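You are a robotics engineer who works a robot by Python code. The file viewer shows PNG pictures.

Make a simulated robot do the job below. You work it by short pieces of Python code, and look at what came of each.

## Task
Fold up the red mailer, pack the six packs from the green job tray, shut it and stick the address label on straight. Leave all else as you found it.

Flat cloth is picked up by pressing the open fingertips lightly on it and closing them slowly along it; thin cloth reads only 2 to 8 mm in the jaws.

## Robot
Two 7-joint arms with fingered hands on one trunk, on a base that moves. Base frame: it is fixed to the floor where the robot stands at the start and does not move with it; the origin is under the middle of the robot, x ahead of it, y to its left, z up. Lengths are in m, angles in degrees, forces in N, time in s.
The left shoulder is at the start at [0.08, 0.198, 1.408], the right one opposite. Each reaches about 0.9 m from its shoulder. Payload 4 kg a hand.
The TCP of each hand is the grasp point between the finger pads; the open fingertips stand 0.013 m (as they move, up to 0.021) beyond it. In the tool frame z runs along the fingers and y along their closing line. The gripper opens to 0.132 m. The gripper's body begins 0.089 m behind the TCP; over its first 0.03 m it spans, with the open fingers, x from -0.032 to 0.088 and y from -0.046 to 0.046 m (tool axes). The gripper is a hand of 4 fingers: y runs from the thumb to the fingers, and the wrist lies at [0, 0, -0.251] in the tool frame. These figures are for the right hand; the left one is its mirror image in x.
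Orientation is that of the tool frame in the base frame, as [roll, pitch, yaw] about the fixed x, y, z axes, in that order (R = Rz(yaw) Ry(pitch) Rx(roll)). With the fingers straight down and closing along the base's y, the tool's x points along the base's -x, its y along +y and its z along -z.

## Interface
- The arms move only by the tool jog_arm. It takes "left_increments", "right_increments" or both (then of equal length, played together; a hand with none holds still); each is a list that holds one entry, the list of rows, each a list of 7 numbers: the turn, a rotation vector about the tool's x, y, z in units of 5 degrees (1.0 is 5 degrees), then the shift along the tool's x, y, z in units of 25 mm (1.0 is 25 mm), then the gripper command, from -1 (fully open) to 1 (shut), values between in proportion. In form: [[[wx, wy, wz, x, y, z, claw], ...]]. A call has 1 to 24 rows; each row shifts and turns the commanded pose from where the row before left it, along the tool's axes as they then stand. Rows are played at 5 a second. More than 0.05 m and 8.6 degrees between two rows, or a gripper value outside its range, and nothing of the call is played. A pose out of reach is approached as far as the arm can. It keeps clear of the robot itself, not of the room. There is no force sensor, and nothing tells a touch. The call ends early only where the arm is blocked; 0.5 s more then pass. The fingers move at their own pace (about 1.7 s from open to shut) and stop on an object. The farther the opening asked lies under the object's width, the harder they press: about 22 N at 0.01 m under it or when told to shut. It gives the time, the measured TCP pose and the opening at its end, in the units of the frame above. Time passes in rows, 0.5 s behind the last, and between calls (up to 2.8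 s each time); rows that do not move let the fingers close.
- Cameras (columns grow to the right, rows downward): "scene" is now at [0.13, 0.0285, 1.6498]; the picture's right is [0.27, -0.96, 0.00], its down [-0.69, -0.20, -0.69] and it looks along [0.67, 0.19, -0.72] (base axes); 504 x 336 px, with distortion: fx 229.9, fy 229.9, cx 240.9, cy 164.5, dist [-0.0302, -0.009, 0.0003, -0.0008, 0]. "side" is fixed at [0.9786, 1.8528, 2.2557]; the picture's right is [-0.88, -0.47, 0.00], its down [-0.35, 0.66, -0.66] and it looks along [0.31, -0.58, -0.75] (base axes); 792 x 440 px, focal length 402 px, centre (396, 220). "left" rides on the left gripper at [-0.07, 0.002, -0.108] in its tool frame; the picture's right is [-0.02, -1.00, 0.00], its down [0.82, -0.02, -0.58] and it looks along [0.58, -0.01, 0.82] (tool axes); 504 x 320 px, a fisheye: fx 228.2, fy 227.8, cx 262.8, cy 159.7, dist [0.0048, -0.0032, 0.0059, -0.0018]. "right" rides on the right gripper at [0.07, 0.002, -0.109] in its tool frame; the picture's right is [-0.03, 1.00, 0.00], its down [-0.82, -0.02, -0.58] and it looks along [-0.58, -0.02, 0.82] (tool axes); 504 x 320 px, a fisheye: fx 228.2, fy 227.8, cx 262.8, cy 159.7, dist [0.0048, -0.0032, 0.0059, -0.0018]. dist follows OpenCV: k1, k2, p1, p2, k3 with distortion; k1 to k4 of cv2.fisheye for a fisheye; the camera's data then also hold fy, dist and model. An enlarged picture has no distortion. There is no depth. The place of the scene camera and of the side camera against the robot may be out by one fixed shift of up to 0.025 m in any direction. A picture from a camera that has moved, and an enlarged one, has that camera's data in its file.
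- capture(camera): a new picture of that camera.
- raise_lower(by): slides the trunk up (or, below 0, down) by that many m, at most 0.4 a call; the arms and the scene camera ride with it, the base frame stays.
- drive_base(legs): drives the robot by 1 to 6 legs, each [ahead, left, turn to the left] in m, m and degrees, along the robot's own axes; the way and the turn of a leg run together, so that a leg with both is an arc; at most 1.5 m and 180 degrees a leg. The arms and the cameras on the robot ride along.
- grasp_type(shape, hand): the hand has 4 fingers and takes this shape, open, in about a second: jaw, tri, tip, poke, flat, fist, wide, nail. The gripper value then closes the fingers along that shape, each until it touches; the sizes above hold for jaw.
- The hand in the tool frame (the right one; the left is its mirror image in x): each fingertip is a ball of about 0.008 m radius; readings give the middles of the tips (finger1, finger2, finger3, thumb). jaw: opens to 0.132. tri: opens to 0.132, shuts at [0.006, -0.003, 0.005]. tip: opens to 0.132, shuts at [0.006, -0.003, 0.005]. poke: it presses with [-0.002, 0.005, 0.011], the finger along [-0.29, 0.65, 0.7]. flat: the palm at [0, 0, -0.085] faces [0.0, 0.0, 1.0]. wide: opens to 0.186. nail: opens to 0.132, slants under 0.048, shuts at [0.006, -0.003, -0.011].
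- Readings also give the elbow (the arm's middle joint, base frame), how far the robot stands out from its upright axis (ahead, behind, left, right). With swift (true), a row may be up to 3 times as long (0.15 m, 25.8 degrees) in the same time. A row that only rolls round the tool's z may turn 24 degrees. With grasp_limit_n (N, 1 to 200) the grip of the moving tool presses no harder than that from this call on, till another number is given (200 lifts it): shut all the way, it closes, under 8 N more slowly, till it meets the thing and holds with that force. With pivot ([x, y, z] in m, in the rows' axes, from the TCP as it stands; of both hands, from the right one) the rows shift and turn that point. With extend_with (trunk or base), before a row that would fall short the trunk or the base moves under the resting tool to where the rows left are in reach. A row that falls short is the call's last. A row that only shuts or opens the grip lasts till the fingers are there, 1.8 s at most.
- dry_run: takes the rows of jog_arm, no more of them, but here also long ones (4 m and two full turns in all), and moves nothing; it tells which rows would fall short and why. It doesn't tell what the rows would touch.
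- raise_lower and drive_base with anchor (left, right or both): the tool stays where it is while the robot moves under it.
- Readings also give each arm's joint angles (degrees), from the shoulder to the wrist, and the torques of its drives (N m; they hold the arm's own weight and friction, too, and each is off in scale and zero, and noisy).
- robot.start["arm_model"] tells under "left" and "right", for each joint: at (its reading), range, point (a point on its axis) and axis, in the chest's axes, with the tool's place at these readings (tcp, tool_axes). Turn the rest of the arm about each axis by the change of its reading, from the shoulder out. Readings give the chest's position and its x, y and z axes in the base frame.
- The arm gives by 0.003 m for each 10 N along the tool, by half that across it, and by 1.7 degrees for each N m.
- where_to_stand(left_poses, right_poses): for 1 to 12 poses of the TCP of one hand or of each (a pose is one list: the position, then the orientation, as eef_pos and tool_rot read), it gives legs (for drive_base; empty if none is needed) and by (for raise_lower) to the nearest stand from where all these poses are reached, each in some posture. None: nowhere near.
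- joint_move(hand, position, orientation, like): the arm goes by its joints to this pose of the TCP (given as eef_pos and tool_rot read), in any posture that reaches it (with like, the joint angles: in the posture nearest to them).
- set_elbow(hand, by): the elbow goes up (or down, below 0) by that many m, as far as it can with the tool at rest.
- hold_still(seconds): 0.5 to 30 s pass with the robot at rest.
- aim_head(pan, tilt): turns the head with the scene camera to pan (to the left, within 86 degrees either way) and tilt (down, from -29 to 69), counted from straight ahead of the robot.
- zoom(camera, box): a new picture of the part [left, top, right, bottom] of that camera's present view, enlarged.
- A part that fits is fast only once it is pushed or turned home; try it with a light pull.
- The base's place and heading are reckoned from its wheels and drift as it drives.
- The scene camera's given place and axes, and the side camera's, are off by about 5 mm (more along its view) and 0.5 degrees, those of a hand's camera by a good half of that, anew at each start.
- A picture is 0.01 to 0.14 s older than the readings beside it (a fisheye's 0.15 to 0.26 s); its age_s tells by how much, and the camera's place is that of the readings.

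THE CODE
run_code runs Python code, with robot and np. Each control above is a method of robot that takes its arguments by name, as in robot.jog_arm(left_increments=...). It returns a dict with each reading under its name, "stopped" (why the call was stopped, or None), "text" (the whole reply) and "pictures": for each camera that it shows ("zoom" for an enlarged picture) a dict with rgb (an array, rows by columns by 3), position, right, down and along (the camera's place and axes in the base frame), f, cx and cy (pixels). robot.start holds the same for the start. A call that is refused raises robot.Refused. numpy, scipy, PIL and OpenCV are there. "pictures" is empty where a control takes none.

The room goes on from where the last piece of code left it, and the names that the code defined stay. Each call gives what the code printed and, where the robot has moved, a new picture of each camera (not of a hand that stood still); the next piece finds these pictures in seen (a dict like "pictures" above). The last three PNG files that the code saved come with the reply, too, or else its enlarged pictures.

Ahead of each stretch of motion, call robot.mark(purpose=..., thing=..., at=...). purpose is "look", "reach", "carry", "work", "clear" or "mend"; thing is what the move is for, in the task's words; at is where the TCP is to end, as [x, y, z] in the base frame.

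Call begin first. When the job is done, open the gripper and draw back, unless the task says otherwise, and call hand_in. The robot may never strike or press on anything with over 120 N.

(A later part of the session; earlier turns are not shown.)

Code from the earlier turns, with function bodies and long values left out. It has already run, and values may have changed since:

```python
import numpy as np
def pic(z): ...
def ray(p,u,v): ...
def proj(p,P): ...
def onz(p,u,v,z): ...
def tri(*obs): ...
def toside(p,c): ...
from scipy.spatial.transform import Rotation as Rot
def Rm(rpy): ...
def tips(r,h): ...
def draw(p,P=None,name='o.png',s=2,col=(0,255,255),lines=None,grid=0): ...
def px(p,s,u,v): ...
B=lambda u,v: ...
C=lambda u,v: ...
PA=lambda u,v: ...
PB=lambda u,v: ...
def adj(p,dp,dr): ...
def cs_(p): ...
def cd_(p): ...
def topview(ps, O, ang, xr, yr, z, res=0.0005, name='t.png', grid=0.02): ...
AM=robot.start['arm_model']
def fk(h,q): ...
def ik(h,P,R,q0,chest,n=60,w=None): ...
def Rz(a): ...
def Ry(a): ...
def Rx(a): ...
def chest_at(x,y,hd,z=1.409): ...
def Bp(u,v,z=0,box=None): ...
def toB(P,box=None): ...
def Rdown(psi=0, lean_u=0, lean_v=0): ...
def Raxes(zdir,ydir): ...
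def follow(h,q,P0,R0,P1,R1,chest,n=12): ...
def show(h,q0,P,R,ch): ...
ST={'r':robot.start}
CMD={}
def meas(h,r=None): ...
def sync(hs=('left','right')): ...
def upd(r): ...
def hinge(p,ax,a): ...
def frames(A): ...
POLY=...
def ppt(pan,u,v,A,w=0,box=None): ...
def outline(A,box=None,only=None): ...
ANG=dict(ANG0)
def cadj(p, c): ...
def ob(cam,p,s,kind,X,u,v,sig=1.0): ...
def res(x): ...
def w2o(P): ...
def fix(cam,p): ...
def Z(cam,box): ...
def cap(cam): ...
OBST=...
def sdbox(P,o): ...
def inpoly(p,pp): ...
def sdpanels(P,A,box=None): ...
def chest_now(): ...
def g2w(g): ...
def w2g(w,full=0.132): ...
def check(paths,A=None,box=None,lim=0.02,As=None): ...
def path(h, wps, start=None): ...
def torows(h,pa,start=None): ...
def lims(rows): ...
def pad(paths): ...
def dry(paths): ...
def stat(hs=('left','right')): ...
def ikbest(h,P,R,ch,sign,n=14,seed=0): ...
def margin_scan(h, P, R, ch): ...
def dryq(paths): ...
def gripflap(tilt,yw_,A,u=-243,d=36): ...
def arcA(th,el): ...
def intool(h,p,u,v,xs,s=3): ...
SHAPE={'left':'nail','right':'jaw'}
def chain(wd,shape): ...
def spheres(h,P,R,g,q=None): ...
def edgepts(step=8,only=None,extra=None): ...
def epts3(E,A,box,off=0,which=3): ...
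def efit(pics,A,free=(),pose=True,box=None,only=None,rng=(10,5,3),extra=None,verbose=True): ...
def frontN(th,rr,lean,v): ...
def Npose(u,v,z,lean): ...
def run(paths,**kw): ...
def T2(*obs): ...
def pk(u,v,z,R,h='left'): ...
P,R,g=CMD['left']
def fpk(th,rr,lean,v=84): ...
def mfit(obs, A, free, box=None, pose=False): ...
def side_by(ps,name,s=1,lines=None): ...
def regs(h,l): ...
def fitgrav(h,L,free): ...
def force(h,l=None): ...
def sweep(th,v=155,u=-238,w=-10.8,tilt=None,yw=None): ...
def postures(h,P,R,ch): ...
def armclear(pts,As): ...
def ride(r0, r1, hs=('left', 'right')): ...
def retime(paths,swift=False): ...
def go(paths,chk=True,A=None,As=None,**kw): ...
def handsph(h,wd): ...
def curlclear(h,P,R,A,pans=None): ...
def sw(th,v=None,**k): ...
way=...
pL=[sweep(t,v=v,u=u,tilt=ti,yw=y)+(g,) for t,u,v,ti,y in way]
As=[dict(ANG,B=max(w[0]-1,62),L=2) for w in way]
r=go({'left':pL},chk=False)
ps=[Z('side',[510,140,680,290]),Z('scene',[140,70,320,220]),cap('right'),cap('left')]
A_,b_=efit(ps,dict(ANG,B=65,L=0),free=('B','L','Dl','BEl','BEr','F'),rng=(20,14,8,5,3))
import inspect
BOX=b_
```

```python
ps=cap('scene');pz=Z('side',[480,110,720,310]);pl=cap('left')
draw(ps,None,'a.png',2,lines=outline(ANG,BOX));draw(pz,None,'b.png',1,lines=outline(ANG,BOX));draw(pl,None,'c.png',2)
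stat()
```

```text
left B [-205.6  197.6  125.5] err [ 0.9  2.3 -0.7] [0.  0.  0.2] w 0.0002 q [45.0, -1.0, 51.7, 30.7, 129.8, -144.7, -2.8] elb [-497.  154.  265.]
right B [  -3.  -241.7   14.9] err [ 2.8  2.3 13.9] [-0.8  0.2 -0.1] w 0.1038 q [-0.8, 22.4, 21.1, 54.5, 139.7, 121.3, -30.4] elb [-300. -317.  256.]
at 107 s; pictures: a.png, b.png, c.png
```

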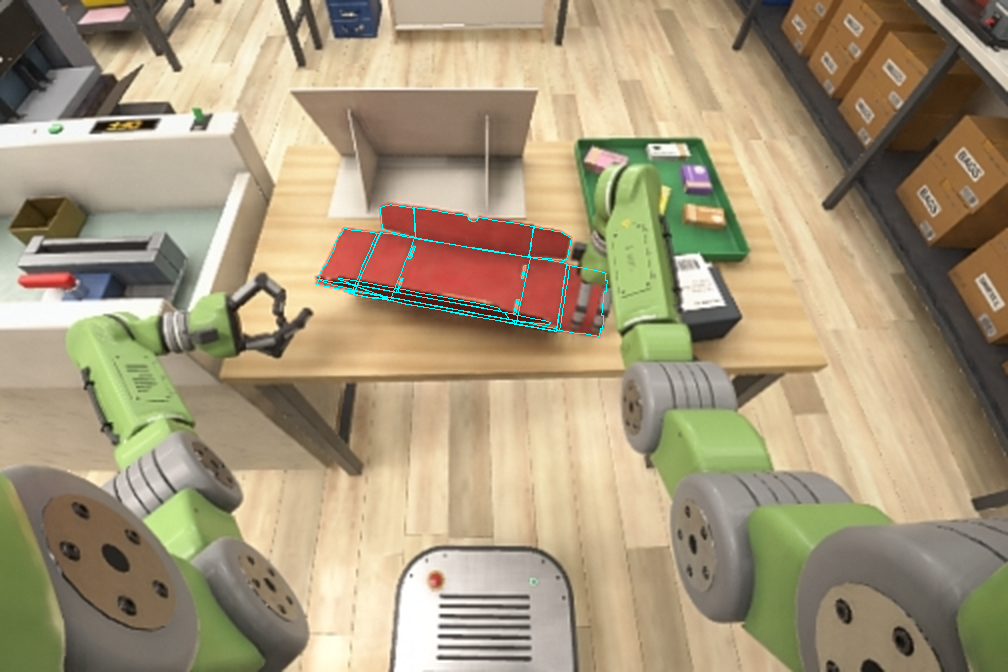

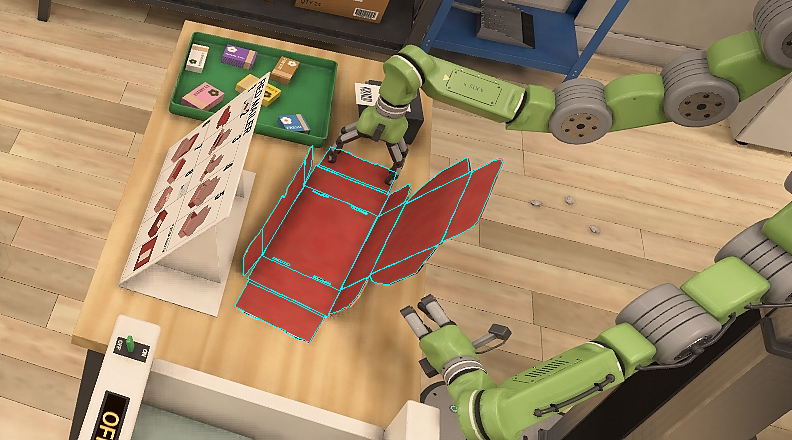

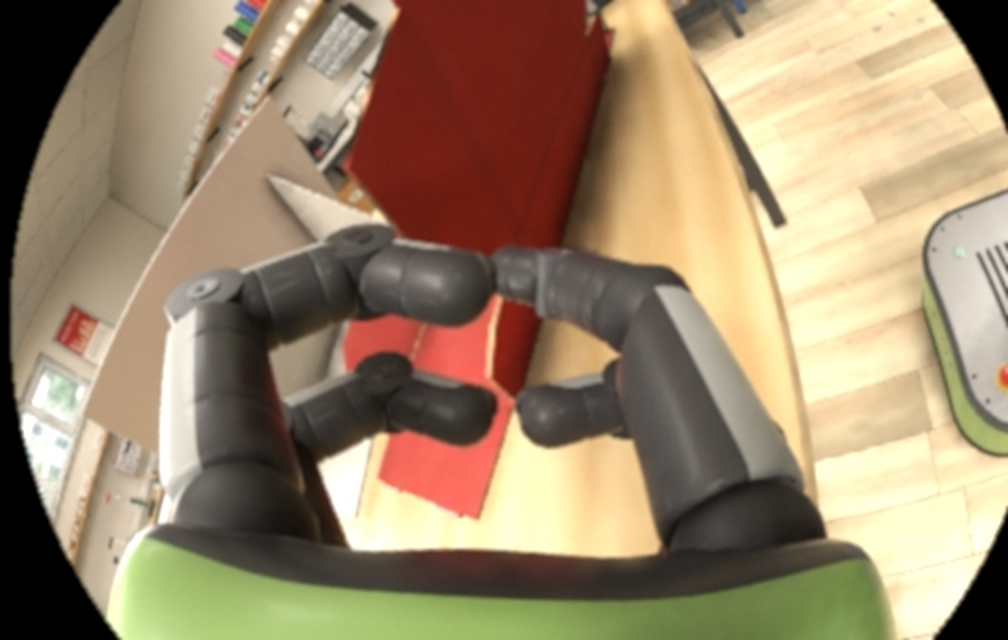

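```python
print({k:v for k,v in POLY.items() if k[-1]!='r'})
print(np.round(Rz(BOX['a']).T@CMD['left'][1],2))
print(ST['r']['text'][:2500])
```

```text
{'base': [(80, 120.5), (80, -120.5), (-80, -120.5), (-80, 120.5)], 'F': [(80, 118.5), (152.5, 118.5), (152.5, 11), (144.7, 7.8), (141.5, 0), (144.7, -7.8), (152.5, -11), (152.5, -118.5), (80, -118.5)], 'B': [(-80, 118.5), (-153.5, 118.5), (-153.5, -118.5), (-80, -118.5)], 'L': [(-153.5, 110.5), (-308, 110.5), (-308, -110.5), (-153.5, -110.5)], 'T': [(-308, 106), (-352, 106), (-368, 99.5), (-374.5, 84), (-374.5, -84), (-368, -99.5), (-352, -106), (-308, -106)], 'FEl': [(82.5, 117.5), (82.5, 189), (86, 193), (134, 193), (146.5, 168), (150.5, 117.5)], 'BEl': [(-82.5, 117.5), (-82.5, 189), (-86, 193), (-134, 193), (-147, 168), (-151, 117.5)], 'Sl': [(80, 120.5), (80, 194), (-80, 194), (-80, 120.5)], 'Rl': [(76.5, 194), (76.5, 200), (-76.5, 200), (-76.5, 194)], 'Il': [(76.5, 200), (73, 272), (56, 272), (54, 276), (29, 276), (27, 272), (-27, 272), (-29, 276), (-54, 276), (-56, 272), (-73, 272), (-76.5, 200)], 'Dl': [(-155, 110), (-156.5, 120), (-170, 141), (-193, 159), (-221, 174.5), (-278, 174.5), (-300, 110)]}
[[ 0.52  0.68  0.52]
 [ 0.51  0.24 -0.82]
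 [-0.68  0.7  -0.22]]
time: 106.9
left_eef_pos: [0.6786, 0.6603, 1.0076]
left_tool_rot: [107.9, 43.0, 38.2]
left_gripper_width: 0.0002
left_shape: poke
left_fingertips: [[-0.0181, 0.0112, -0.0338], [0.0177, 0.011, -0.0325], [0.0176, -0.0105, -0.0325], [-0.0008, 0.0003, 0.0063]]
left_joint angles: [45.0, -1.0, 51.7, 30.7, 129.8, -144.7, -2.8]
left_joint torques: [-1.58, 14.06, 11.29, 9.2, 0.68, 0.8, -0.16]
left_elbow: [0.3838, 0.6513, 1.1474]
right_eef_pos: [0.8278, 0.2001, 0.897]
right_tool_rot: [179.8, 1.2, -95.3]
right_gripper_width: 0.1038
right_shape: jaw
right_fingertips: [[0.0182, 0.0603, 0.0044], [-0.0175, 0.0592, 0.0048], [-0.0186, -0.0603, 0.0045], [0.0179, -0.0597, 0.0047]]
right_joint angles: [-0.8, 22.4, 21.1, 54.5, 139.7, 121.3, -30.4]
right_joint torques: [0.81, 2.81, 1.06, -0.26, 0.03, -0.59, 0.31]
right_elbow: [0.5243, 0.1608, 1.1383]
left joints allow a turn about the tool's z of: [180.0, -190.0]
trunk travel left (down, up): [-0.804, 0.036]
robot x, y, heading: [0.2249, 0.3329, 5.3]
stands out: [0.671, 0.275, 0.569, 0.281]
chest position: [0.222, 0.3355, 1.3921]
chest axes: [[0.9963, 0.0864, 0.0008], [-0.0864, 0.9963, -0.0017], [-0.001, 0.0016, 1.0]]
head pan, tilt: [0.1, 60.0]
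at 107 s; pictures: none, as the robot has not moved
```

```python
def earpt(ear,E,W,r,h,off=0.0,A=None):
    # ball centre on the ear's outer face; returns box coords and angles
    A=dict(A or ANG);A[ear]=E;A[ear[0]]=W;su=1 if ear[0]=='F' else -1;sv=1 if ear[2]=='l' else -1
    q=frames(A)[ear]@np.array([su*(80+h),sv*(117.5+r),-2.6-8-off,1]);return q[:3],A
def clr(h,P,R,A,g=0,skip=None,obst=True):
    S=handsph(h,g2w(g));X=P+S[:,:3]@R.T;D=sdpanels(X,A);out={}
    tipi=np.where(np.abs(S[:,2]-0.0051)<1e-6)[0] if SHAPE[h]=='poke' else np.where(S[:,2]>-0.002)[0]
    nxt=np.where(np.abs(S[:,2]+0.0031)<1e-6)[0] if SHAPE[h]=='poke' else []
    for k,d in D.items():
        d=d-S[:,3]
        if skip and k in skip: d=d.copy();d[tipi]=1;d[nxt]+=0.006
        out[k]=d.min()*1000
    if obst:
        for k,o in OBST.items():out[k]=(sdbox(X,o)-S[:,3]).min()*1000
    return out
def wB(E): return 63+ (16*np.cos(np.radians(E)) if E<90 else 14*np.cos(np.radians(E)))
Es=[0,20,45,70,90,115,145];res=[];ch=chest_now()
for r_,h_ in((56,42),):
  ks=[earpt('BEl',0,63,r_,h_,8)]+[earpt('BEl',E,wB(E),r_,h_) for E in Es]
  for psi in range(-270,-89,30):
    for lu in(-50,-40,-30,-20,-10,0):
      for lv in(20,35,45,55,65):
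        R=Rdown(psi,lu,lv);m=[]
        for q,A in ks:
            P,_=pk(*q,R);c=clr('left',P,R,A,skip=['BEl']);k=min(c,key=c.get);m.append((round(c[k]),k))
        res.append((min(m)[0],psi,lu,lv,m))
res.sort(key=lambda t:-t[0])
for x in res[:16]:
    R=Rdown(*x[1:4]);print(x,[margin_scan('left',pk(*ks[i][0],R)[0],R,ch) for i in(0,5,7)],'turn',round(np.degrees(Rot.from_matrix(R@CMD['left'][1].T).magnitude())))
print([np.round(k[0]) for k in ks])
```

```text
(4, -150, 0, 45, [(6, 'BEl'), (7, 'Dl'), (9, 'BEl'), (10, 'BEl'), (15, 'BEl'), (16, 'BEl'), (12, 'BEl'), (4, 'BEl')]) [(96, 98), None, (99, 105)] turn 52
(3, -180, 0, 55, [(3, 'table'), (7, 'BEl'), (8, 'Dl'), (12, 'BEl'), (16, 'BEl'), (17, 'BEl'), (15, 'BEl'), (6, 'BEl')]) [None, None, None] turn 68
(2, -150, 0, 55, [(2, 'table'), (10, 'BEl'), (9, 'BEl'), (11, 'BEl'), (17, 'BEl'), (16, 'BEl'), (12, 'BEl'), (2, 'BEl')]) [None, None, None] turn 46
(1, -150, 0, 35, [(6, 'BEl'), (1, 'Dl'), (9, 'BEl'), (10, 'BEl'), (13, 'BEl'), (15, 'BEl'), (12, 'BEl'), (5, 'BEl')]) [(99, 106), (85, 100), (98, 107)] turn 59
(1, -120, 0, 45, [(7, 'BEl'), (9, 'BEl'), (11, 'BEl'), (14, 'BEl'), (14, 'BEl'), (12, 'BEl'), (7, 'BEl'), (1, 'BEl')]) [(96, 99), None, (99, 105)] turn 42
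(1, -120, 0, 55, [(8, 'machine'), (11, 'BEl'), (12, 'BEl'), (15, 'BEl'), (15, 'BEl'), (14, 'BEl'), (8, 'BEl'), (1, 'BEl')]) [None, None, None] turn 37
(0, -150, -10, 55, [(0, 'table'), (7, 'Dl'), (10, 'BEl'), (12, 'BEl'), (17, 'BEl'), (16, 'BEl'), (12, 'BEl'), (1, 'BEl')]) [None, None, (98, 101)] turn 48
(0, -90, 0, 35, [(6, 'BEl'), (2, 'Dl'), (11, 'BEl'), (9, 'BEl'), (6, 'BEl'), (3, 'BEl'), (1, 'BEl'), (0, 'BEl')]) [(99, 106), (85, 100), (98, 107)] turn 55
(-1, -210, 0, 55, [(7, 'BEl'), (-1, 'BEl'), (7, 'BEl'), (10, 'Dl'), (17, 'BEl'), (18, 'BEl'), (17, 'BEl'), (11, 'BEl')]) [None, None, None] turn 94
(-1, -120, -10, 45, [(6, 'BEl'), (9, 'BEl'), (10, 'BEl'), (13, 'Dl'), (15, 'BEl'), (12, 'BEl'), (6, 'BEl'), (-1, 'BEl')]) [(98, 104), (85, 98), (95, 103)] turn 38
(-1, -120, -10, 55, [(2, 'machine'), (10, 'BEl'), (11, 'BEl'), (15, 'BEl'), (16, 'BEl'), (14, 'BEl'), (7, 'BEl'), (-1, 'BEl')]) [None, None, (98, 101)] turn 32
(-2, -210, -10, 55, [(2, 'machine'), (-2, 'BEl'), (5, 'Dl'), (12, 'Dl'), (9, 'Dl'), (18, 'BEl'), (13, 'BEl'), (8, 'BEl')]) [None, None, (98, 101)] turn 101
(-2, -120, 0, 35, [(2, 'Dl'), (5, 'Dl'), (-2, 'Dl'), (12, 'BEl'), (13, 'BEl'), (10, 'BEl'), (6, 'BEl'), (1, 'BEl')]) [(99, 106), (85, 100), (98, 107)] turn 49
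(-2, -90, 0, 45, [(7, 'BEl'), (11, 'BEl'), (12, 'BEl'), (11, 'BEl'), (9, 'BEl'), (6, 'BEl'), (4, 'BEl'), (-2, 'Dl')]) [(96, 99), None, (99, 105)] turn 51
(-3, -150, -10, 45, [(5, 'BEl'), (-3, 'Dl'), (10, 'BEl'), (12, 'BEl'), (14, 'Dl'), (13, 'Dl'), (12, 'BEl'), (2, 'BEl')]) [(98, 104), (85, 97), (95, 103)] turn 54
(-3, -90, 0, 20, [(3, 'BEl'), (0, 'Dl'), (6, 'Dl'), (6, 'BEl'), (1, 'BEl'), (-1, 'BEl'), (-3, 'BEl'), (-2, 'BEl')]) [(95, 108), (95, 104), (95, 108)] turn 64
[array([-115.,  173.,   28.]), array([-97., 174.,  38.]), array([-79., 173.,  42.]), array([-60., 164.,  48.]), array([-50., 146.,  56.]), array([-49., 127.,  62.]), array([-57., 103.,  64.]), array([-75.,  77.,  57.])]
at 107 s; pictures: none, as the robot has not moved
```

```python
def wF(E): return 75+13*np.cos(np.radians(E))
def best_att(ear,E,W,r_,h_,off=0,psis=range(-240,-119,15),lus=(-30,-20,-10,0,10,20),lvs=(20,30,40,50),top=4,A=None,h='left'):
    q,A=earpt(ear,E,W,r_,h_,off,A);res=[]
    for psi in psis:
        for lu in lus:
            for lv in lvs:
                R=Rdown(psi,lu,lv);P,_=pk(*q,R,h);c=clr(h,P,R,A,skip=[ear]);k=min(c,key=c.get);res.append((round(c[k]),k,psi,lu,lv))
    res.sort(key=lambda t:-t[0]);return np.round(q),res[:top]
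ANG_=dict(ANG,BEl=75)
for E,W,off in((-7,75,8),(0,wF(0),0),(45,wF(45),0),(90,wF(90),0),(145,wF(145),0)):
    print('F',E,best_att('FEl',E,W,58,42,off,A=ANG_))
for E,W,off in((0,63,8),(0,wB(0),0),(45,wB(45),0),(90,wB(90),0),(145,wB(145),0)):
    print('B',E,best_att('BEl',E,W,60,44,off))
```

```text
F -7 (array([115., 173.,  33.]), [(0, 'FEl', -195, -30, 30), (-1, 'card', -240, -30, 20), (-1, 'FEl', -210, -30, 20), (-1, 'FEl', -180, -30, 40)])
F 0 (array([ 91., 176.,  41.]), [(7, 'card', -240, -30, 50), (6, 'FEl', -240, -30, 40), (6, 'FEl', -240, -20, 30), (5, 'FEl', -240, -20, 20)])
F 45 (array([ 50., 165.,  44.]), [(16, 'FEl', -240, 0, 50), (15, 'FEl', -240, -10, 50), (15, 'FEl', -225, -20, 50), (15, 'FEl', -210, -30, 50)])
F 90 (array([ 35., 127.,  55.]), [(18, 'FEl', -225, 0, 40), (18, 'FEl', -225, 0, 50), (18, 'FEl', -210, -10, 40), (18, 'FEl', -210, -10, 50)])
F 145 (array([61., 75., 55.]), [(18, 'FEl', -165, -30, 20), (18, 'FEl', -165, -20, 20), (18, 'FEl', -150, -30, 20), (18, 'FEl', -150, -20, 20)])
B 0 (array([-116.,  177.,   30.]), [(11, 'BEl', -180, 20, 40), (11, 'BEl', -120, 0, 50), (11, 'BEl', -120, 10, 50), (10, 'table', -165, 20, 50)])
B 0 (array([-98., 178.,  40.]), [(14, 'BEl', -120, 0, 50), (13, 'BEl', -135, -10, 50), (13, 'BEl', -135, 0, 40), (13, 'BEl', -135, 0, 50)])
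B 45 (array([-58., 167.,  51.]), [(18, 'BEl', -150, -30, 50), (18, 'BEl', -150, -20, 50), (18, 'BEl', -135, -30, 50), (18, 'BEl', -135, -20, 50)])
B 90 (array([-47., 127.,  65.]), [(18, 'BEl', -225, 0, 40), (18, 'BEl', -225, 0, 50), (18, 'BEl', -225, 10, 40), (18, 'BEl', -225, 10, 50)])
B 145 (array([-74.,  74.,  60.]), [(17, 'BEl', -240, 10, 20), (17, 'BEl', -240, 20, 20), (17, 'BEl', -240, 20, 30), (17, 'BEl', -225, 10, 20)])
at 107 s; pictures: none, as the robot has not moved
```

```python
def earpath(h,ear,keys,wfun,r_,h_,A0=None):
    # keys: (E,att,rows)
    wps=[];As=[]
    for E,att,n in keys:
        q,A=earpt(ear,E,wfun(E),r_,h_,0,A0);P,R=pk(*q,Rdown(*att),h);wps.append((P,R,None,n));As.append(A)
    return wps,As
def scanclr(h,pa,As,skip=None):
    out=[]
    for i,(P,R,g) in enumerate(pa):
        c=clr(h,P,R,As[min(i,len(As)-1)],g,skip=skip);k=min(c,key=c.get);out.append('%d:%s%.0f'%(i,k,c[k]))
    print(' '.join(out))
def interpA(A0,As,ns):
    out=[];prev=A0
    for A,n in zip(As,ns):
        for j in range(1,n+1): out.append({k:prev[k]+(A[k]-prev[k])*j/n for k in A})
        prev=A
    return out
R1=Rdown(-130,-3,45)
q1,A1=earpt('BEl',0,63,61,44,9)
w0=[(*pk(-165,200,62,Rdown(-120,-14,55)),None,4),(*pk(*q1,R1),None,4)]
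keys=[(0,(-135,-5,45),2),(22,(-142,-10,44),2),(45,(-150,-12,42),2),(70,(-158,-11,38),2),(95,(-168,-7,34),2),(120,(-178,-1,29),2),(147,(-188,5,25),3)]
w1,As1=earpath('left','BEl',keys,wB,60,44)
pa=path('left',w0+w1);As=interpA(ANG,[ANG,ANG]+As1,[w[3] for w in w0+w1])
scanclr('left',pa,As,skip=['BEl']);check({'left':pa},As=As);print(dryq(retime({'left':pa})),len(retime({'left':pa})['left']))
```

```text
0:machine-8 1:machine-6 2:machine-0 3:machine8 4:machine10 5:machine17 6:BEl10 7:BEl10 8:BEl10 9:BEl13 10:BEl12 11:BEl14 12:BEl15 13:BEl16 14:BEl15 15:Dl8 16:Dl7 17:Dl16 18:BEl15 19:BEl15 20:BEl14 21:BEl13 22:BEl13
23 rows; right/tip/table -10@0, left/body/machine -8@0, right/tip/Ir -7@0, left/tip/BEl -0@21, left/arm/T 5@22, right/fing/Ir 7@0, left/body/Dl 7@16 {'left': array([   4.,   36.,    9.,   53.,   77., -139.,  -54.])}
every row is in reach 23
at 107 s; pictures: scene, side
```

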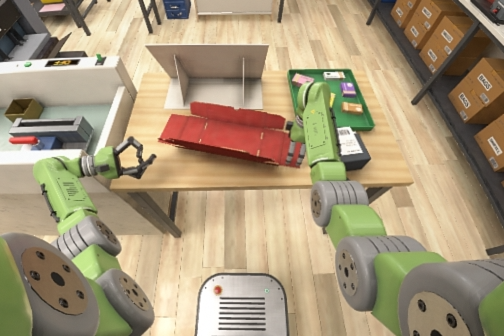

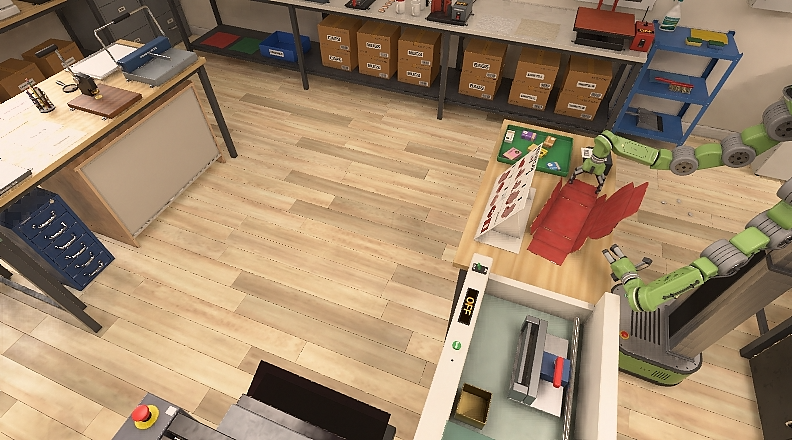

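```python
w0=[(*pk(-168,197,82,Rdown(-120,-14,50)),None,4),(*pk(*q1,R1),None,4)]
keys=[(0,(-135,-5,45),2),(22,(-142,-10,44),2),(45,(-150,-12,42),2),(70,(-158,-10,39),2),(95,(-168,-4,37),2),(120,(-178,1,34),2),(147,(-188,5,32),3)]
w1,As1=earpath('left','BEl',keys,wB,60,44)
pa=path('left',w0+w1);As=interpA(ANG,[ANG,ANG]+As1,[w[3] for w in w0+w1])
scanclr('left',pa,As,skip=['BEl'])
robot.mark(purpose='work',thing='red mailer: left back ear',at=[float(x) for x in pa[-1][0]])
r=go({'left':pa},As=As)
A=dict(ANG,BEl=147,B=52)
pz=Z('side',[510,140,680,290]);ps=Z('scene',[140,70,320,220]);pl=cap('left');pr=cap('right')
draw(pz,None,'a.png',1.5,lines=outline(A,BOX));draw(ps,None,'b.png',1.5,lines=outline(A,BOX));draw(pr,None,'c.png',2,lines=outline(A,BOX))
```

```text
0:machine6 1:machine19 2:Dl23 3:Dl17 4:Dl14 5:Dl17 6:BEl11 7:BEl10 8:BEl10 9:BEl13 10:BEl12 11:BEl14 12:BEl15 13:BEl16 14:BEl16 15:Dl10 16:Dl13 17:BEl16 18:BEl15 19:BEl15 20:BEl14 21:BEl13 22:BEl12
23 rows; right/tip/table -10@0, right/tip/Ir -7@0, left/tip/BEl -0@21, left/body/machine 6@0, right/fing/Ir 7@0, left/body/Dl 10@15, left/arm/T 16@22 {'left': array([   7.,   39.,    8.,   48.,   82., -137.,  -57.])}
left B [-76.1  76.4  61.3] err [-0.7  1.  -1.6] [-0.3 -0.1  0.2] w 0.0002 q [7.4, 34.6, 16.2, 42.3, 81.2, -136.1, -59.1] elb [-348.  108.  292.]
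at 112 s; pictures: scene, left, side, a.png, b.png, c.png
```

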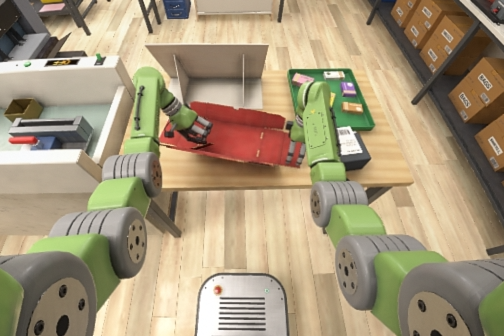

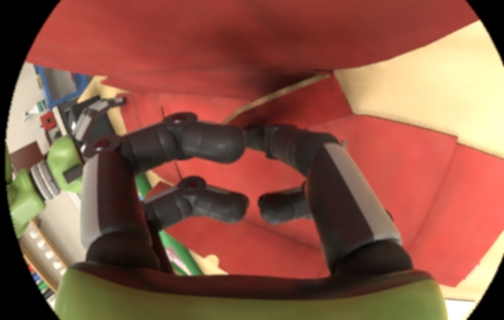

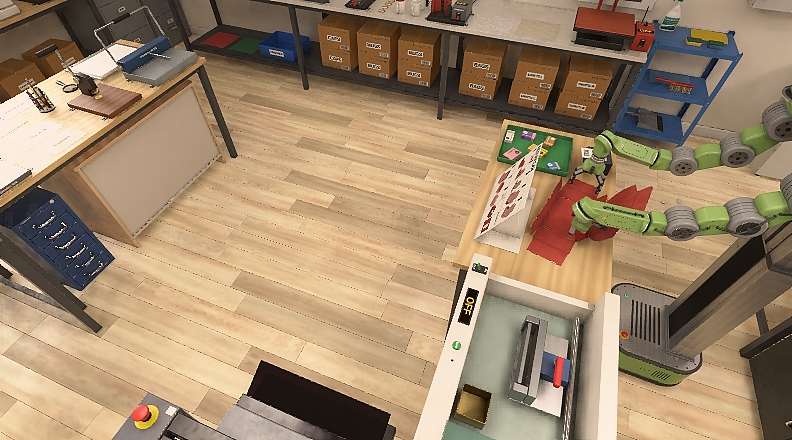

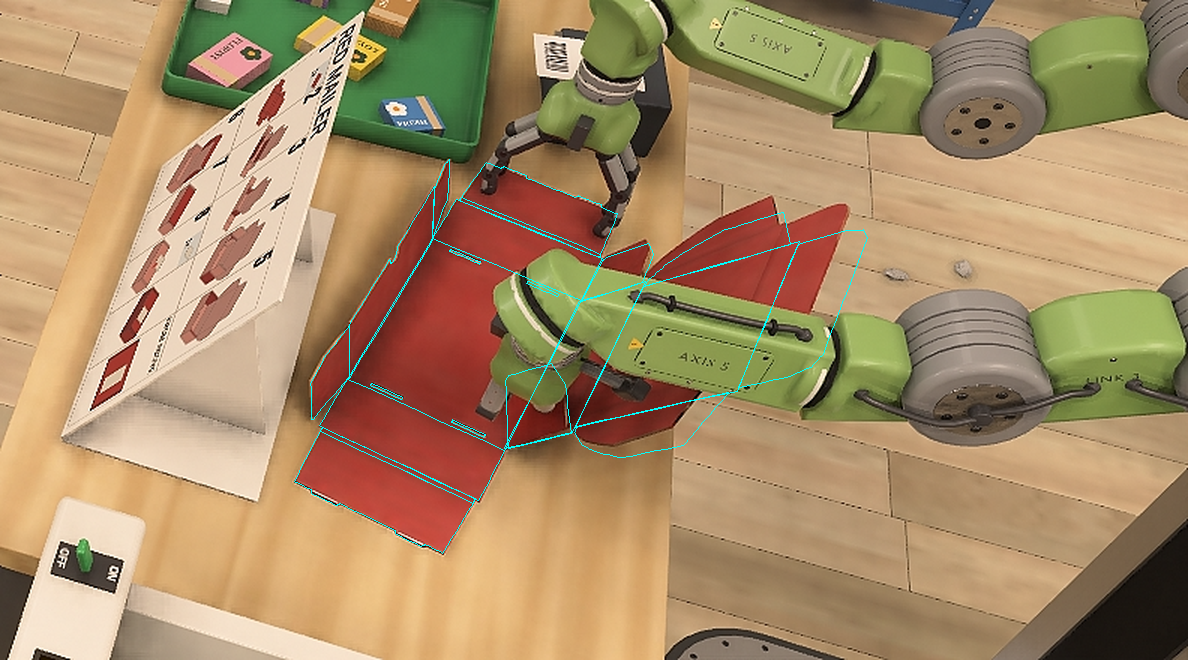

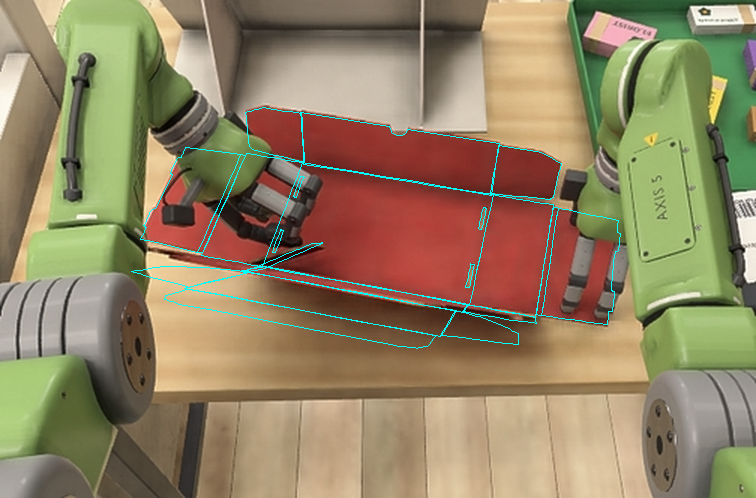

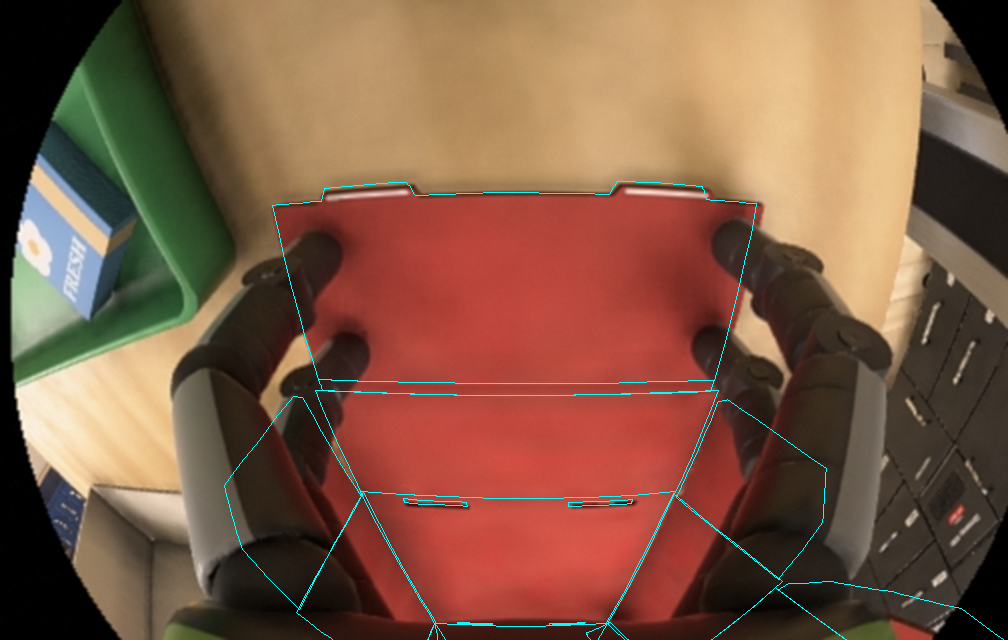

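```python
NB={'O':np.array([0.815,0.43,BOX['O'][2]]),'a':6.0}
def chest_at(x,y,hd,z=1.392): return np.array([x-0.003,y+0.003,z]),Rz(hd)
def inbox(b):
    class C:
        def __enter__(s):
            global BOX;s.o=BOX;BOX=b
        def __exit__(s,*a):
            global BOX;BOX=s.o
    return C()
def evalpose(h,P,R,ch,As):
    ps=[p for p in postures(h,P,R,ch) if p[1]<116]
    if not ps:return None
    c=[armclear(p[2],As)*1000 for p in ps[::max(1,len(ps)//5)]+ps[-1:]];return round(min(c)),round(max(c))
A0=dict(ANG,BEl=80);Aup=[dict(A0,B=b) for b in(63,77,90)]
def poseset():
    L=[('left',*pk(90,176,41,Rdown(-210,-10,40)),[A0]),('left',*pk(60,75,55,Rdown(-165,-15,25)),[A0]),
       ('left',Bp(40,285,35),Rdown(-180,0,40),[A0]),('left',Bp(40,100,135),Rdown(-180,0,15),[A0]),('left',Bp(35,95,75),Rdown(-180,0,25),Aup),('left',Bp(35,117,40),Rdown(-180,0,8),Aup[2:]),
       ('right',Bp(82,-35,40),Rdown(90,0,-15),Aup),('right',Bp(82,-35,80),Rdown(90,0,-15),[A0])]
    return L
P0=Bp(82,-35,40);R0=Rdown(90,0,-15)
for x in(0.26,0.30,0.34,0.38):
    for y in(0.30,0.35,0.40):
        ch=chest_at(x,y,5.3)
        e0=evalpose('right',P0,R0,ch,[A0])
        with inbox(NB): print(x,y,e0,[evalpose(h,P,R,ch,As) for h,P,R,As in poseset()])
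```

```text
0.26 0.3 None [None, (3, 26), None, (5, 57), (12, 36), (-2, 2), (7, 22), (67, 80)]
0.26 0.35 (94, 124) [(89, 110), (11, 45), None, (22, 70), (22, 50), (9, 13), (-12, -6), (27, 61)]
0.26 0.4 (62, 78) [(93, 116), (17, 61), (151, 164), (46, 85), (28, 62), (13, 23), (-25, -19), (3, 50)]
0.3 0.3 (88, 109) [(58, 82), (-5, 23), None, (2, 56), (3, 30), (-4, 0), (2, 7), (41, 72)]
0.3 0.35 (63, 88) [(59, 92), (-3, 40), (119, 142), (20, 61), (9, 48), (0, 12), (-10, -7), (9, 56)]
0.3 0.4 (40, 65) [(69, 106), (5, 61), (119, 150), (42, 79), (17, 62), (4, 23), (-23, -19), (-19, 33)]
0.34 0.3 (60, 99) [(31, 67), (-20, 9), (95, 116), (-1, 30), (-5, 26), (-13, -3), (-3, 10), (35, 72)]
0.34 0.35 (33, 88) [(37, 79), (-11, 31), (81, 117), (18, 41), (-4, 43), (-8, 10), (-13, -5), (8, 52)]
0.34 0.4 (16, 68) [(56, 95), (-1, 53), (93, 134), (43, 63), (7, 55), (-4, 22), (-24, -18), (-21, 36)]
0.38 0.3 (46, 95) [(10, 51), (-28, 1), (61, 88), (-5, 4), (-8, 6), (-17, -7), (-13, 14), (17, 80)]
0.38 0.35 (23, 85) [(22, 73), (-19, 26), (63, 107), (16, 27), (-11, 33), (-13, 8), (-24, -1), (1, 59)]
0.38 0.4 (3, 67) [(44, 89), (-7, 46), (76, 124), (43, 55), (-2, 44), (-8, 22), (-35, -15), (-16, 30)]
at 112 s; pictures: none, as the robot has not moved
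```

```python
print(AM['right']['range'],AM['left']['range'])
def poseset():
    L=[('left',*pk(90,176,41,Rdown(-210,-10,40)),[A0]),('left',*pk(60,75,55,Rdown(-165,-10,30)),[A0]),
       ('left',Bp(40,285,35),Rdown(-180,0,35),[A0]),('left',Bp(40,100,135),Rdown(-180,0,15),[A0]),('left',Bp(40,95,75),Rdown(-180,0,25),Aup),('left',Bp(40,117,40),Rdown(-180,0,8),Aup[2:]),('left',Bp(40,117,85),Rdown(-180,0,0),Aup[2:]),
       ('right',Bp(82,-75,45),Rdown(90,0,-20),Aup),('right',Bp(82,-75,85),Rdown(90,0,-20),[A0])]
    return L
P0=Bp(82,-75,45);R0=Rdown(90,0,-20)
for z in(1.392,1.422):
  for x in(0.26,0.29,0.32):
    for y in(0.36,0.39,0.42):
        ch=chest_at(x,y,5.3,z)
        e0=evalpose('right',P0,R0,ch,[A0]);q0=ik('right',P0,R0,ST['r']['right_joint angles'],ch,200)
        with inbox(NB):
            q1=ik('right',Bp(82,-75,45),Rdown(90,0,-20),q0[0],ch,200)
            print(z,x,y,e0,[evalpose(h,P,R,ch,As) for h,P,R,As in poseset()],np.round(q0[0][4:]),round(q0[1]*1000),np.round(q1[0][4:]),round(q1[1]*1000))
```

```text
[[-107.0, 107.0], [-66.0, 124.0], [-26.0, 95.0], [2.0, 147.0], [-164.0, 164.0], [-164.0, 164.0], [-172.0, 172.0]] [[-107.0, 107.0], [-66.0, 124.0], [-26.0, 95.0], [2.0, 147.0], [-164.0, 164.0], [-164.0, 164.0], [-172.0, 172.0]]
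1.392 0.26 0.36 (86, 105) [(86, 106), (18, 57), (141, 153), (27, 73), (22, 53), (11, 15), (-10, 6), (26, 29), (39, 74)] [163. 108. -17.] 9 [163. 112. -31.] 0
1.392 0.26 0.39 (74, 99) [(89, 114), (17, 68), (137, 155), (41, 82), (26, 60), (16, 22), (-3, 15), (18, 21), (26, 64)] [163. 110. -21.] 6 [162. 115. -35.] 0
1.392 0.26 0.42 (68, 83) [(95, 117), (25, 72), (137, 159), (55, 92), (31, 65), (18, 28), (3, 20), (8, 13), (6, 47)] [163. 111. -24.] 3 [160. 118. -39.] 0
1.392 0.29 0.36 (57, 93) [(64, 95), (4, 55), (107, 135), (26, 72), (16, 52), (5, 14), (-13, 7), (15, 29), (29, 68)] [162. 113. -18.] 0 [159. 120. -33.] 0
1.392 0.29 0.39 (50, 88) [(70, 104), (11, 68), (113, 144), (37, 82), (15, 59), (7, 22), (-6, 12), (6, 21), (13, 57)] [161. 115. -22.] 0 [158. 123. -37.] 0
1.392 0.29 0.42 (44, 79) [(83, 114), (19, 72), (121, 149), (52, 93), (21, 65), (10, 28), (1, 18), (-4, 12), (-2, 47)] [162. 115. -25.] 0 [158. 122. -40.] 0
1.392 0.32 0.36 (45, 94) [(49, 92), (-3, 53), (87, 121), (25, 58), (2, 50), (-4, 14), (-12, 7), (3, 31), (26, 63)] [160. 116. -18.] 0 [158. 123. -33.] 0
1.392 0.32 0.39 (36, 89) [(61, 94), (4, 68), (94, 132), (37, 64), (8, 58), (-2, 22), (-5, 13), (-6, 22), (9, 51)] [160. 118. -23.] 0 [156. 125. -37.] 0
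1.392 0.32 0.42 (20, 79) [(72, 104), (10, 72), (105, 143), (53, 82), (16, 65), (0, 29), (2, 19), (-9, 13), (-8, 39)] [159. 120. -27.] 0 [155. 127. -42.] 0
1.422 0.26 0.36 (105, 118) [(117, 159), (31, 65), None, (37, 87), (40, 55), (12, 18), (-7, 13), (29, 35), (58, 88)] [163. 105. -16.] 19 [163. 109. -30.] 12
1.422 0.26 0.39 (94, 109) [(114, 124), (36, 76), (161, 208), (50, 96), (43, 62), (19, 24), (2, 18), (19, 25), (40, 81)] [163. 106. -19.] 17 [163. 110. -33.] 8
1.422 0.26 0.42 (83, 98) [(117, 131), (42, 84), (159, 176), (63, 105), (48, 69), (26, 30), (8, 23), (12, 18), (29, 65)] [163. 107. -23.] 14 [163. 111. -37.] 3
1.422 0.29 0.36 (80, 112) [(89, 109), (24, 64), (135, 155), (26, 79), (27, 55), (11, 17), (-8, 13), (27, 32), (42, 83)] [163. 108. -16.] 8 [163. 113. -30.] 0
1.422 0.29 0.39 (74, 100) [(86, 116), (23, 75), (131, 156), (41, 89), (31, 62), (16, 24), (-1, 18), (19, 24), (22, 66)] [163. 109. -20.] 4 [162. 115. -35.] 0
1.422 0.29 0.42 (61, 89) [(97, 124), (30, 84), (137, 160), (55, 99), (36, 69), (18, 30), (6, 24), (9, 16), (8, 57)] [163. 111. -24.] 2 [160. 118. -39.] 0
1.422 0.32 0.36 (66, 106) [(65, 106), (10, 62), (106, 143), (25, 71), (21, 53), (9, 17), (-11, 14), (15, 34), (36, 78)] [163. 112. -17.] 0 [160. 119. -32.] 0
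1.422 0.32 0.39 (51, 102) [(71, 107), (16, 74), (111, 145), (37, 82), (20, 61), (12, 25), (-4, 19), (12, 23), (16, 67)] [162. 114. -21.] 0 [159. 121. -36.] 0
1.422 0.32 0.42 (45, 89) [(83, 116), (24, 84), (118, 154), (53, 94), (26, 69), (14, 31), (3, 25), (1, 15), (-1, 57)] [161. 116. -25.] 0 [157. 123. -40.] 0
at 112 s; pictures: none, as the robot has not moved
```

```python
ANG_=dict(ANG,BEl=80,F=87)
with inbox(NB):
    for E,off in((-7,8),(0,0),(45,0),(90,0),(120,0),(150,0)):
        print('F',E,best_att('FEl',E,87,58,46,off,psis=range(-225,-134,15),lus=(-20,-10,0,10),lvs=(15,25,35,45),A=ANG_,top=5))
```

```text
F -7 (array([107., 173.,  44.]), [(12, 'FEl', -225, 10, 25), (12, 'FEl', -225, 10, 35), (11, 'FEl', -225, 0, 25), (11, 'FEl', -225, 0, 35), (11, 'FEl', -225, 10, 15)])
F 0 (array([ 92., 175.,  44.]), [(7, 'FEl', -225, 10, 15), (7, 'FEl', -225, 10, 25), (7, 'FEl', -225, 10, 35), (6, 'FEl', -225, -20, 45), (6, 'FEl', -225, -10, 45)])
F 45 (array([ 48., 165.,  47.]), [(16, 'FEl', -225, 0, 35), (16, 'FEl', -225, 0, 45), (16, 'FEl', -225, 10, 35), (16, 'FEl', -225, 10, 45), (15, 'FEl', -225, -20, 45)])
F 90 (array([ 24., 127.,  48.]), [(18, 'FEl', -225, 10, 45), (18, 'FEl', -210, 0, 45), (18, 'BEl', -195, -10, 45), (18, 'FEl', -180, -20, 45), (18, 'FEl', -180, -10, 45)])
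F 120 (array([27., 97., 48.]), [(18, 'FEl', -180, -20, 45), (17, 'FEl', -195, -20, 25), (17, 'FEl', -195, -20, 35), (17, 'FEl', -195, -20, 45), (17, 'FEl', -195, -10, 45)])
F 150 (array([45., 72., 47.]), [(14, 'FEl', -165, -20, 15), (14, 'FEl', -165, -20, 25), (13, 'FEl', -165, -20, 35), (13, 'FEl', -150, -20, 15), (12, 'FEl', -180, -20, 15)])
at 112 s; pictures: none, as the robot has not moved
```

```python
dW=np.array([0.055,0.057,0])
with inbox(NB): Lw=pk(112,205,112,Rdown(-212,0,30))
pl_=path('left',[(*pk(-52,100,72,Rdown(-190,4,32)),None,3),(*pk(-35,135,105,Rdown(-195,2,31)),None,3),(Lw[0]-dW,Lw[1],None,4)])
Rp=Rdown(90,0,-15)
pr_=path('right',[(None,None,None,4),(Bp(-3,-238,45),None,None,2),(Bp(84,-75,108)-dW,Rp,w2g(0.06),5)])
A=dict(ANG,BEl=100)
robot.mark(purpose='reach',thing='red mailer: front wall (right hand), left front ear (left hand)',at=[float(x) for x in Bp(84,-75,108)])
check({'left':pl_,'right':pr_},A=A)
print(dryq(retime({'left':pl_,'right':pr_})))
```

```text
11 rows; right/tip/table -10@0, right/tip/Ir -7@0, left/tip/BEl -7@1, left/fing/BEl -3@0, right/fing/Ir 7@0, left/body/Dl 12@0, left/arm/T 16@0 {'left': array([  13.,   44.,   11.,   44.,   77., -130.,  -81.]), 'right': array([ -4.,  37.,  17.,  51., 151., 125., -25.])}
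every row is in reach
at 112 s; pictures: scene, side
```

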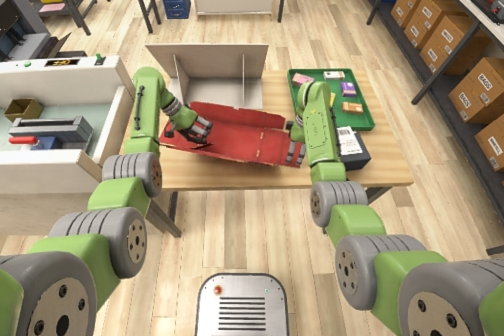

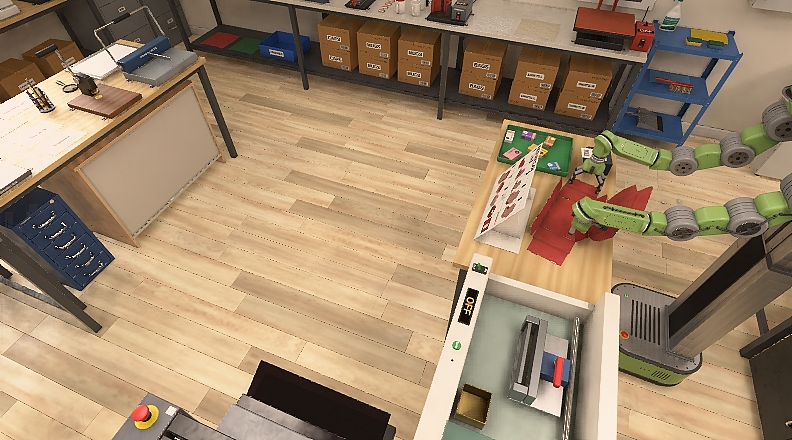

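```python
r=go({'left':pl_,'right':pr_},chk=False)
hd=ST['r']['robot x, y, heading'][2];d=Rz(hd).T@dW
r=upd(robot.drive_base(legs=[[float(d[0]),float(d[1]),0]]));print(r['stopped'],r['robot x, y, heading']);sync();stat()
pics=[Z('side',[510,140,680,290]),Z('scene',[140,70,320,220]),cap('right'),cap('left')]
A_,b_=efit(pics,dict(ANG,BEl=80),['F','B','BEl','FEl','FEr'],rng=(14,8,4))
draw(pics[0],None,'a.png',1.5,lines=outline(A_,b_));draw(pics[1],None,'b.png',1.5,lines=outline(A_,b_));draw(pics[2],None,'c.png',2,lines=outline(A_,b_))
```

```text
left B [-27.  151.5 114.6] err [ 0.4  2.  -1.6] [-0.   0.3  0.3] w 0.0002 q [13.4, 41.8, 13.4, 44.8, 78.8, -132.3, -78.8] elb [-337.  144.  317.]
right B [  38.6 -132.7  107.9] err [ 2.4  5.4 -0.1] [-0.   0.3  0.3] w 0.06 q [-4.9, 36.3, 18.3, 51.1, 150.0, 126.2, -24.6] elb [-253. -286.  306.]
None [0.2793, 0.3879, 5.0]
left B [ 23.9 217.3 111.1] err [0. 0. 0.] [0. 0. 0.] w 0.0002 q [13.4, 42.0, 13.3, 44.7, 78.8, -132.3, -78.9] elb [-287.  203.  317.]
right B [ 91.2 -66.7 105.6] err [0. 0. 0.] [0. 0. 0.] w 0.06 q [-4.9, 36.4, 18.2, 51.0, 150.1, 126.1, -24.6] elb [-205. -224.  303.]
pose [0.09 0.22 0.06] {'F': 74.6, 'B': 58.2, 'BEl': 78.2, 'FEl': -7.3, 'FEr': -5.9} n [201, 165, 59, 54] med 0.79
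at 117 s; pictures: scene, right, left, side, a.png, b.png, c.png
```

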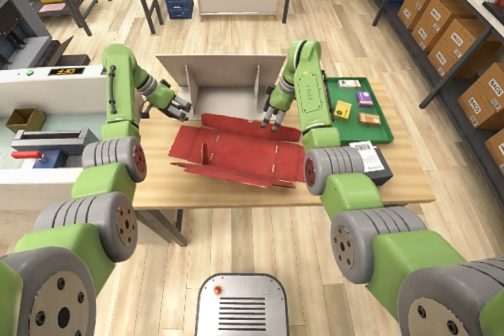

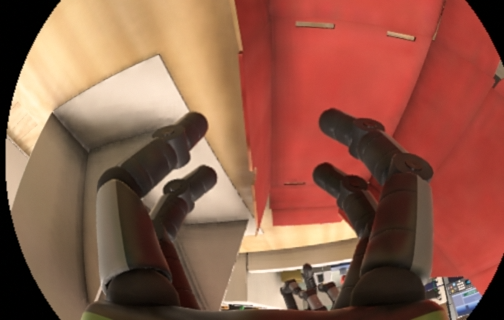

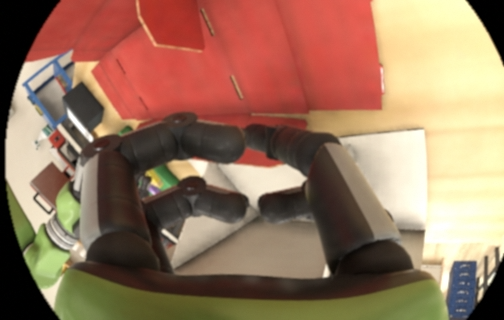

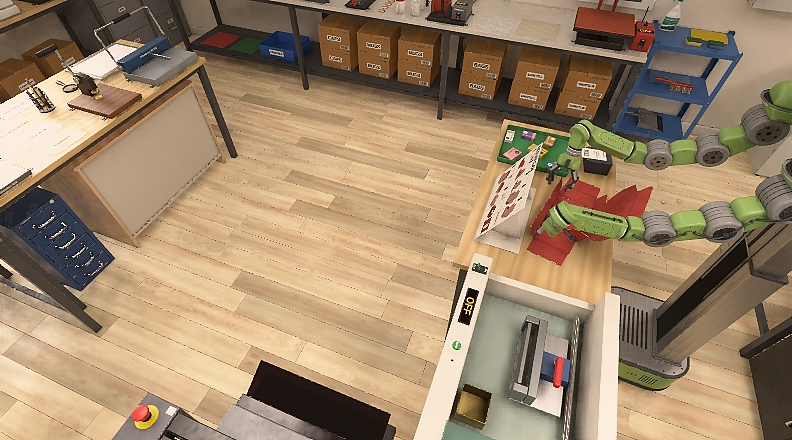

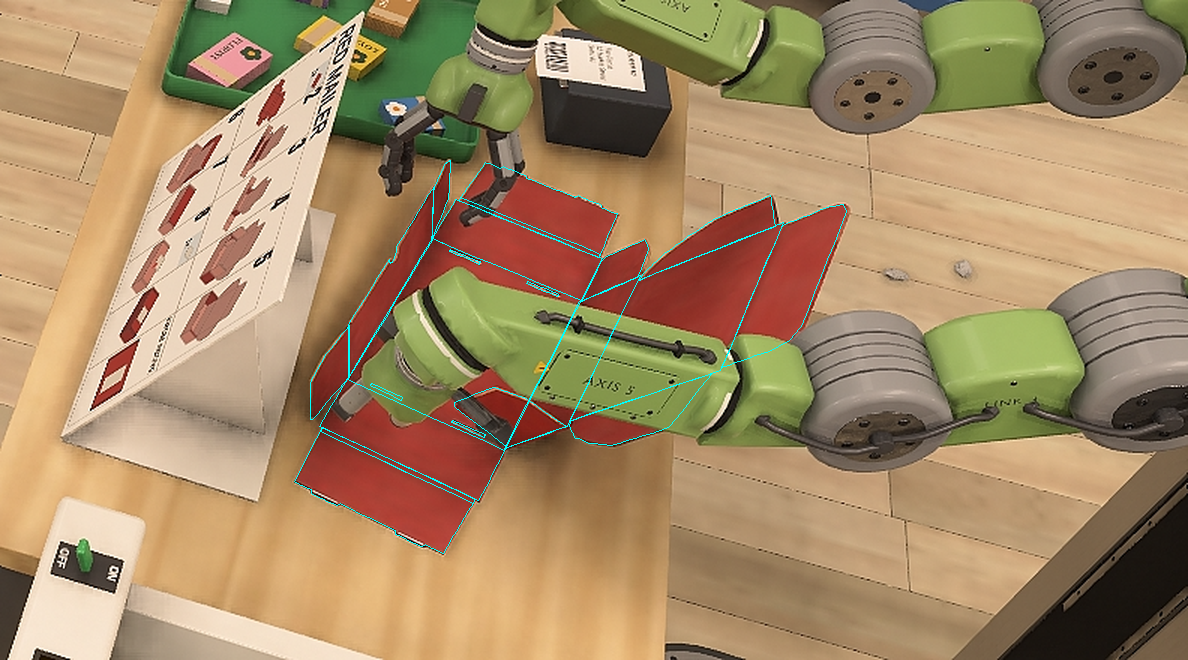

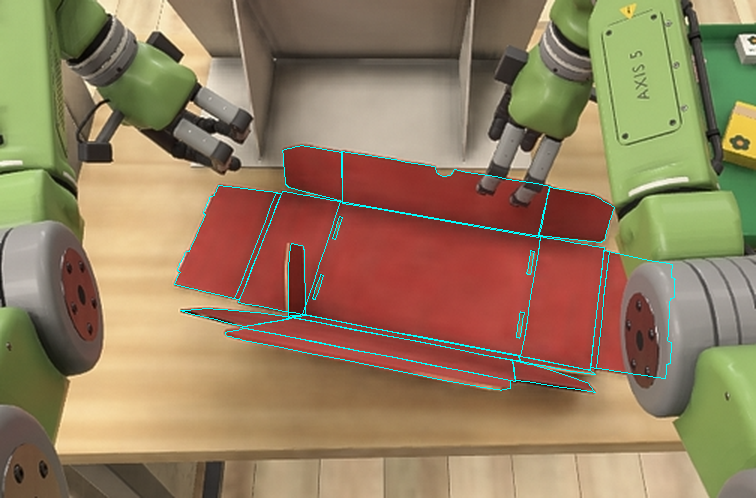

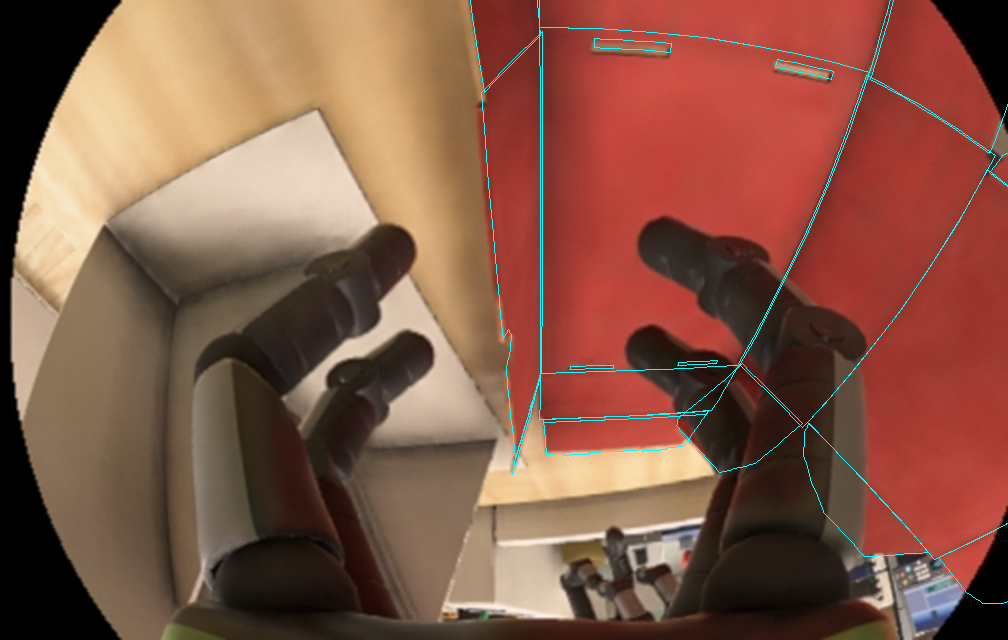

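```python
BOX=b_;ANG.update(A_)
Rp=Rdown(90,2,-15)
p1=path('right',[(Bp(93,-72,75),Rp,w2g(0.045),2),(Bp(91,-75,46),Rp,w2g(0.025),3),(None,None,1.0,3)])
with inbox(NB): Pe,Re=Bp(86,-75,47),Rdown(90,2,-15)
p2=path('right',[(None,None,1.0,1),(Pe,Re,1.0,8),(Pe-[0,0,0.004],Re,1.0,2)],start=p1[-1])
check({'right':p1});print(dryq({'right':p1+p2}))
robot.mark(purpose='reach',thing='red mailer: front wall',at=[float(x) for x in p1[-1][0]])
r=go({'right':p1},chk=False)
if r and not r['stopped']:
    robot.mark(purpose='carry',thing='red mailer (draw it clear of the card)',at=[float(x) for x in Pe])
    r=go({'right':p2},chk=False)
    pics=[Z('side',[510,140,680,290]),Z('scene',[140,90,320,240]),cap('right'),cap('left')]
    A_,b_=efit(pics,dict(ANG,F=84),['F','B','BEl','FEl','FEr'],box=NB,rng=(20,14,8,4))
    draw(pics[0],None,'a.png',1.5,lines=outline(A_,b_));draw(pics[1],None,'b.png',1.5,lines=outline(A_,b_));draw(pics[2],None,'c.png',2,lines=outline(A_,b_));print(b_)
```

```text
8 rows; right/tip/F -4@7, right/fing/F 0@7 {'right': array([ -4.,  40.,  10.,  45., 158., 113., -20.])}
every row is in reach
right B [ 87.9 -77.9  48.3] err [-3.1 -2.9  2.3] [-0.2 -0.2 -0.4] w 0.0115 q [-4.0, 39.6, 10.4, 45.8, 157.2, 113.9, -20.2] elb [-203. -228.  298.]
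right B [ 55.1 -73.2  47.9] err [-2.3 -3.9  4.9] [-0.1 -0.2 -0.3] w 0.0116 q [-5.5, 33.5, 15.0, 49.6, 153.5, 121.3, -34.5] elb [-221. -226.  287.]
pose [-9.35 -2.85  1.75] {'F': 77.8, 'B': 58.8, 'BEl': 78.4, 'FEl': -6.9, 'FEr': -7.8} n [155, 149, 49, 73] med 0.77
{'O': array([0.806 , 0.4262, 0.8821]), 'a': 7.751281766654926}
at 124 s; pictures: scene, right, left, side, a.png, b.png, c.png
```

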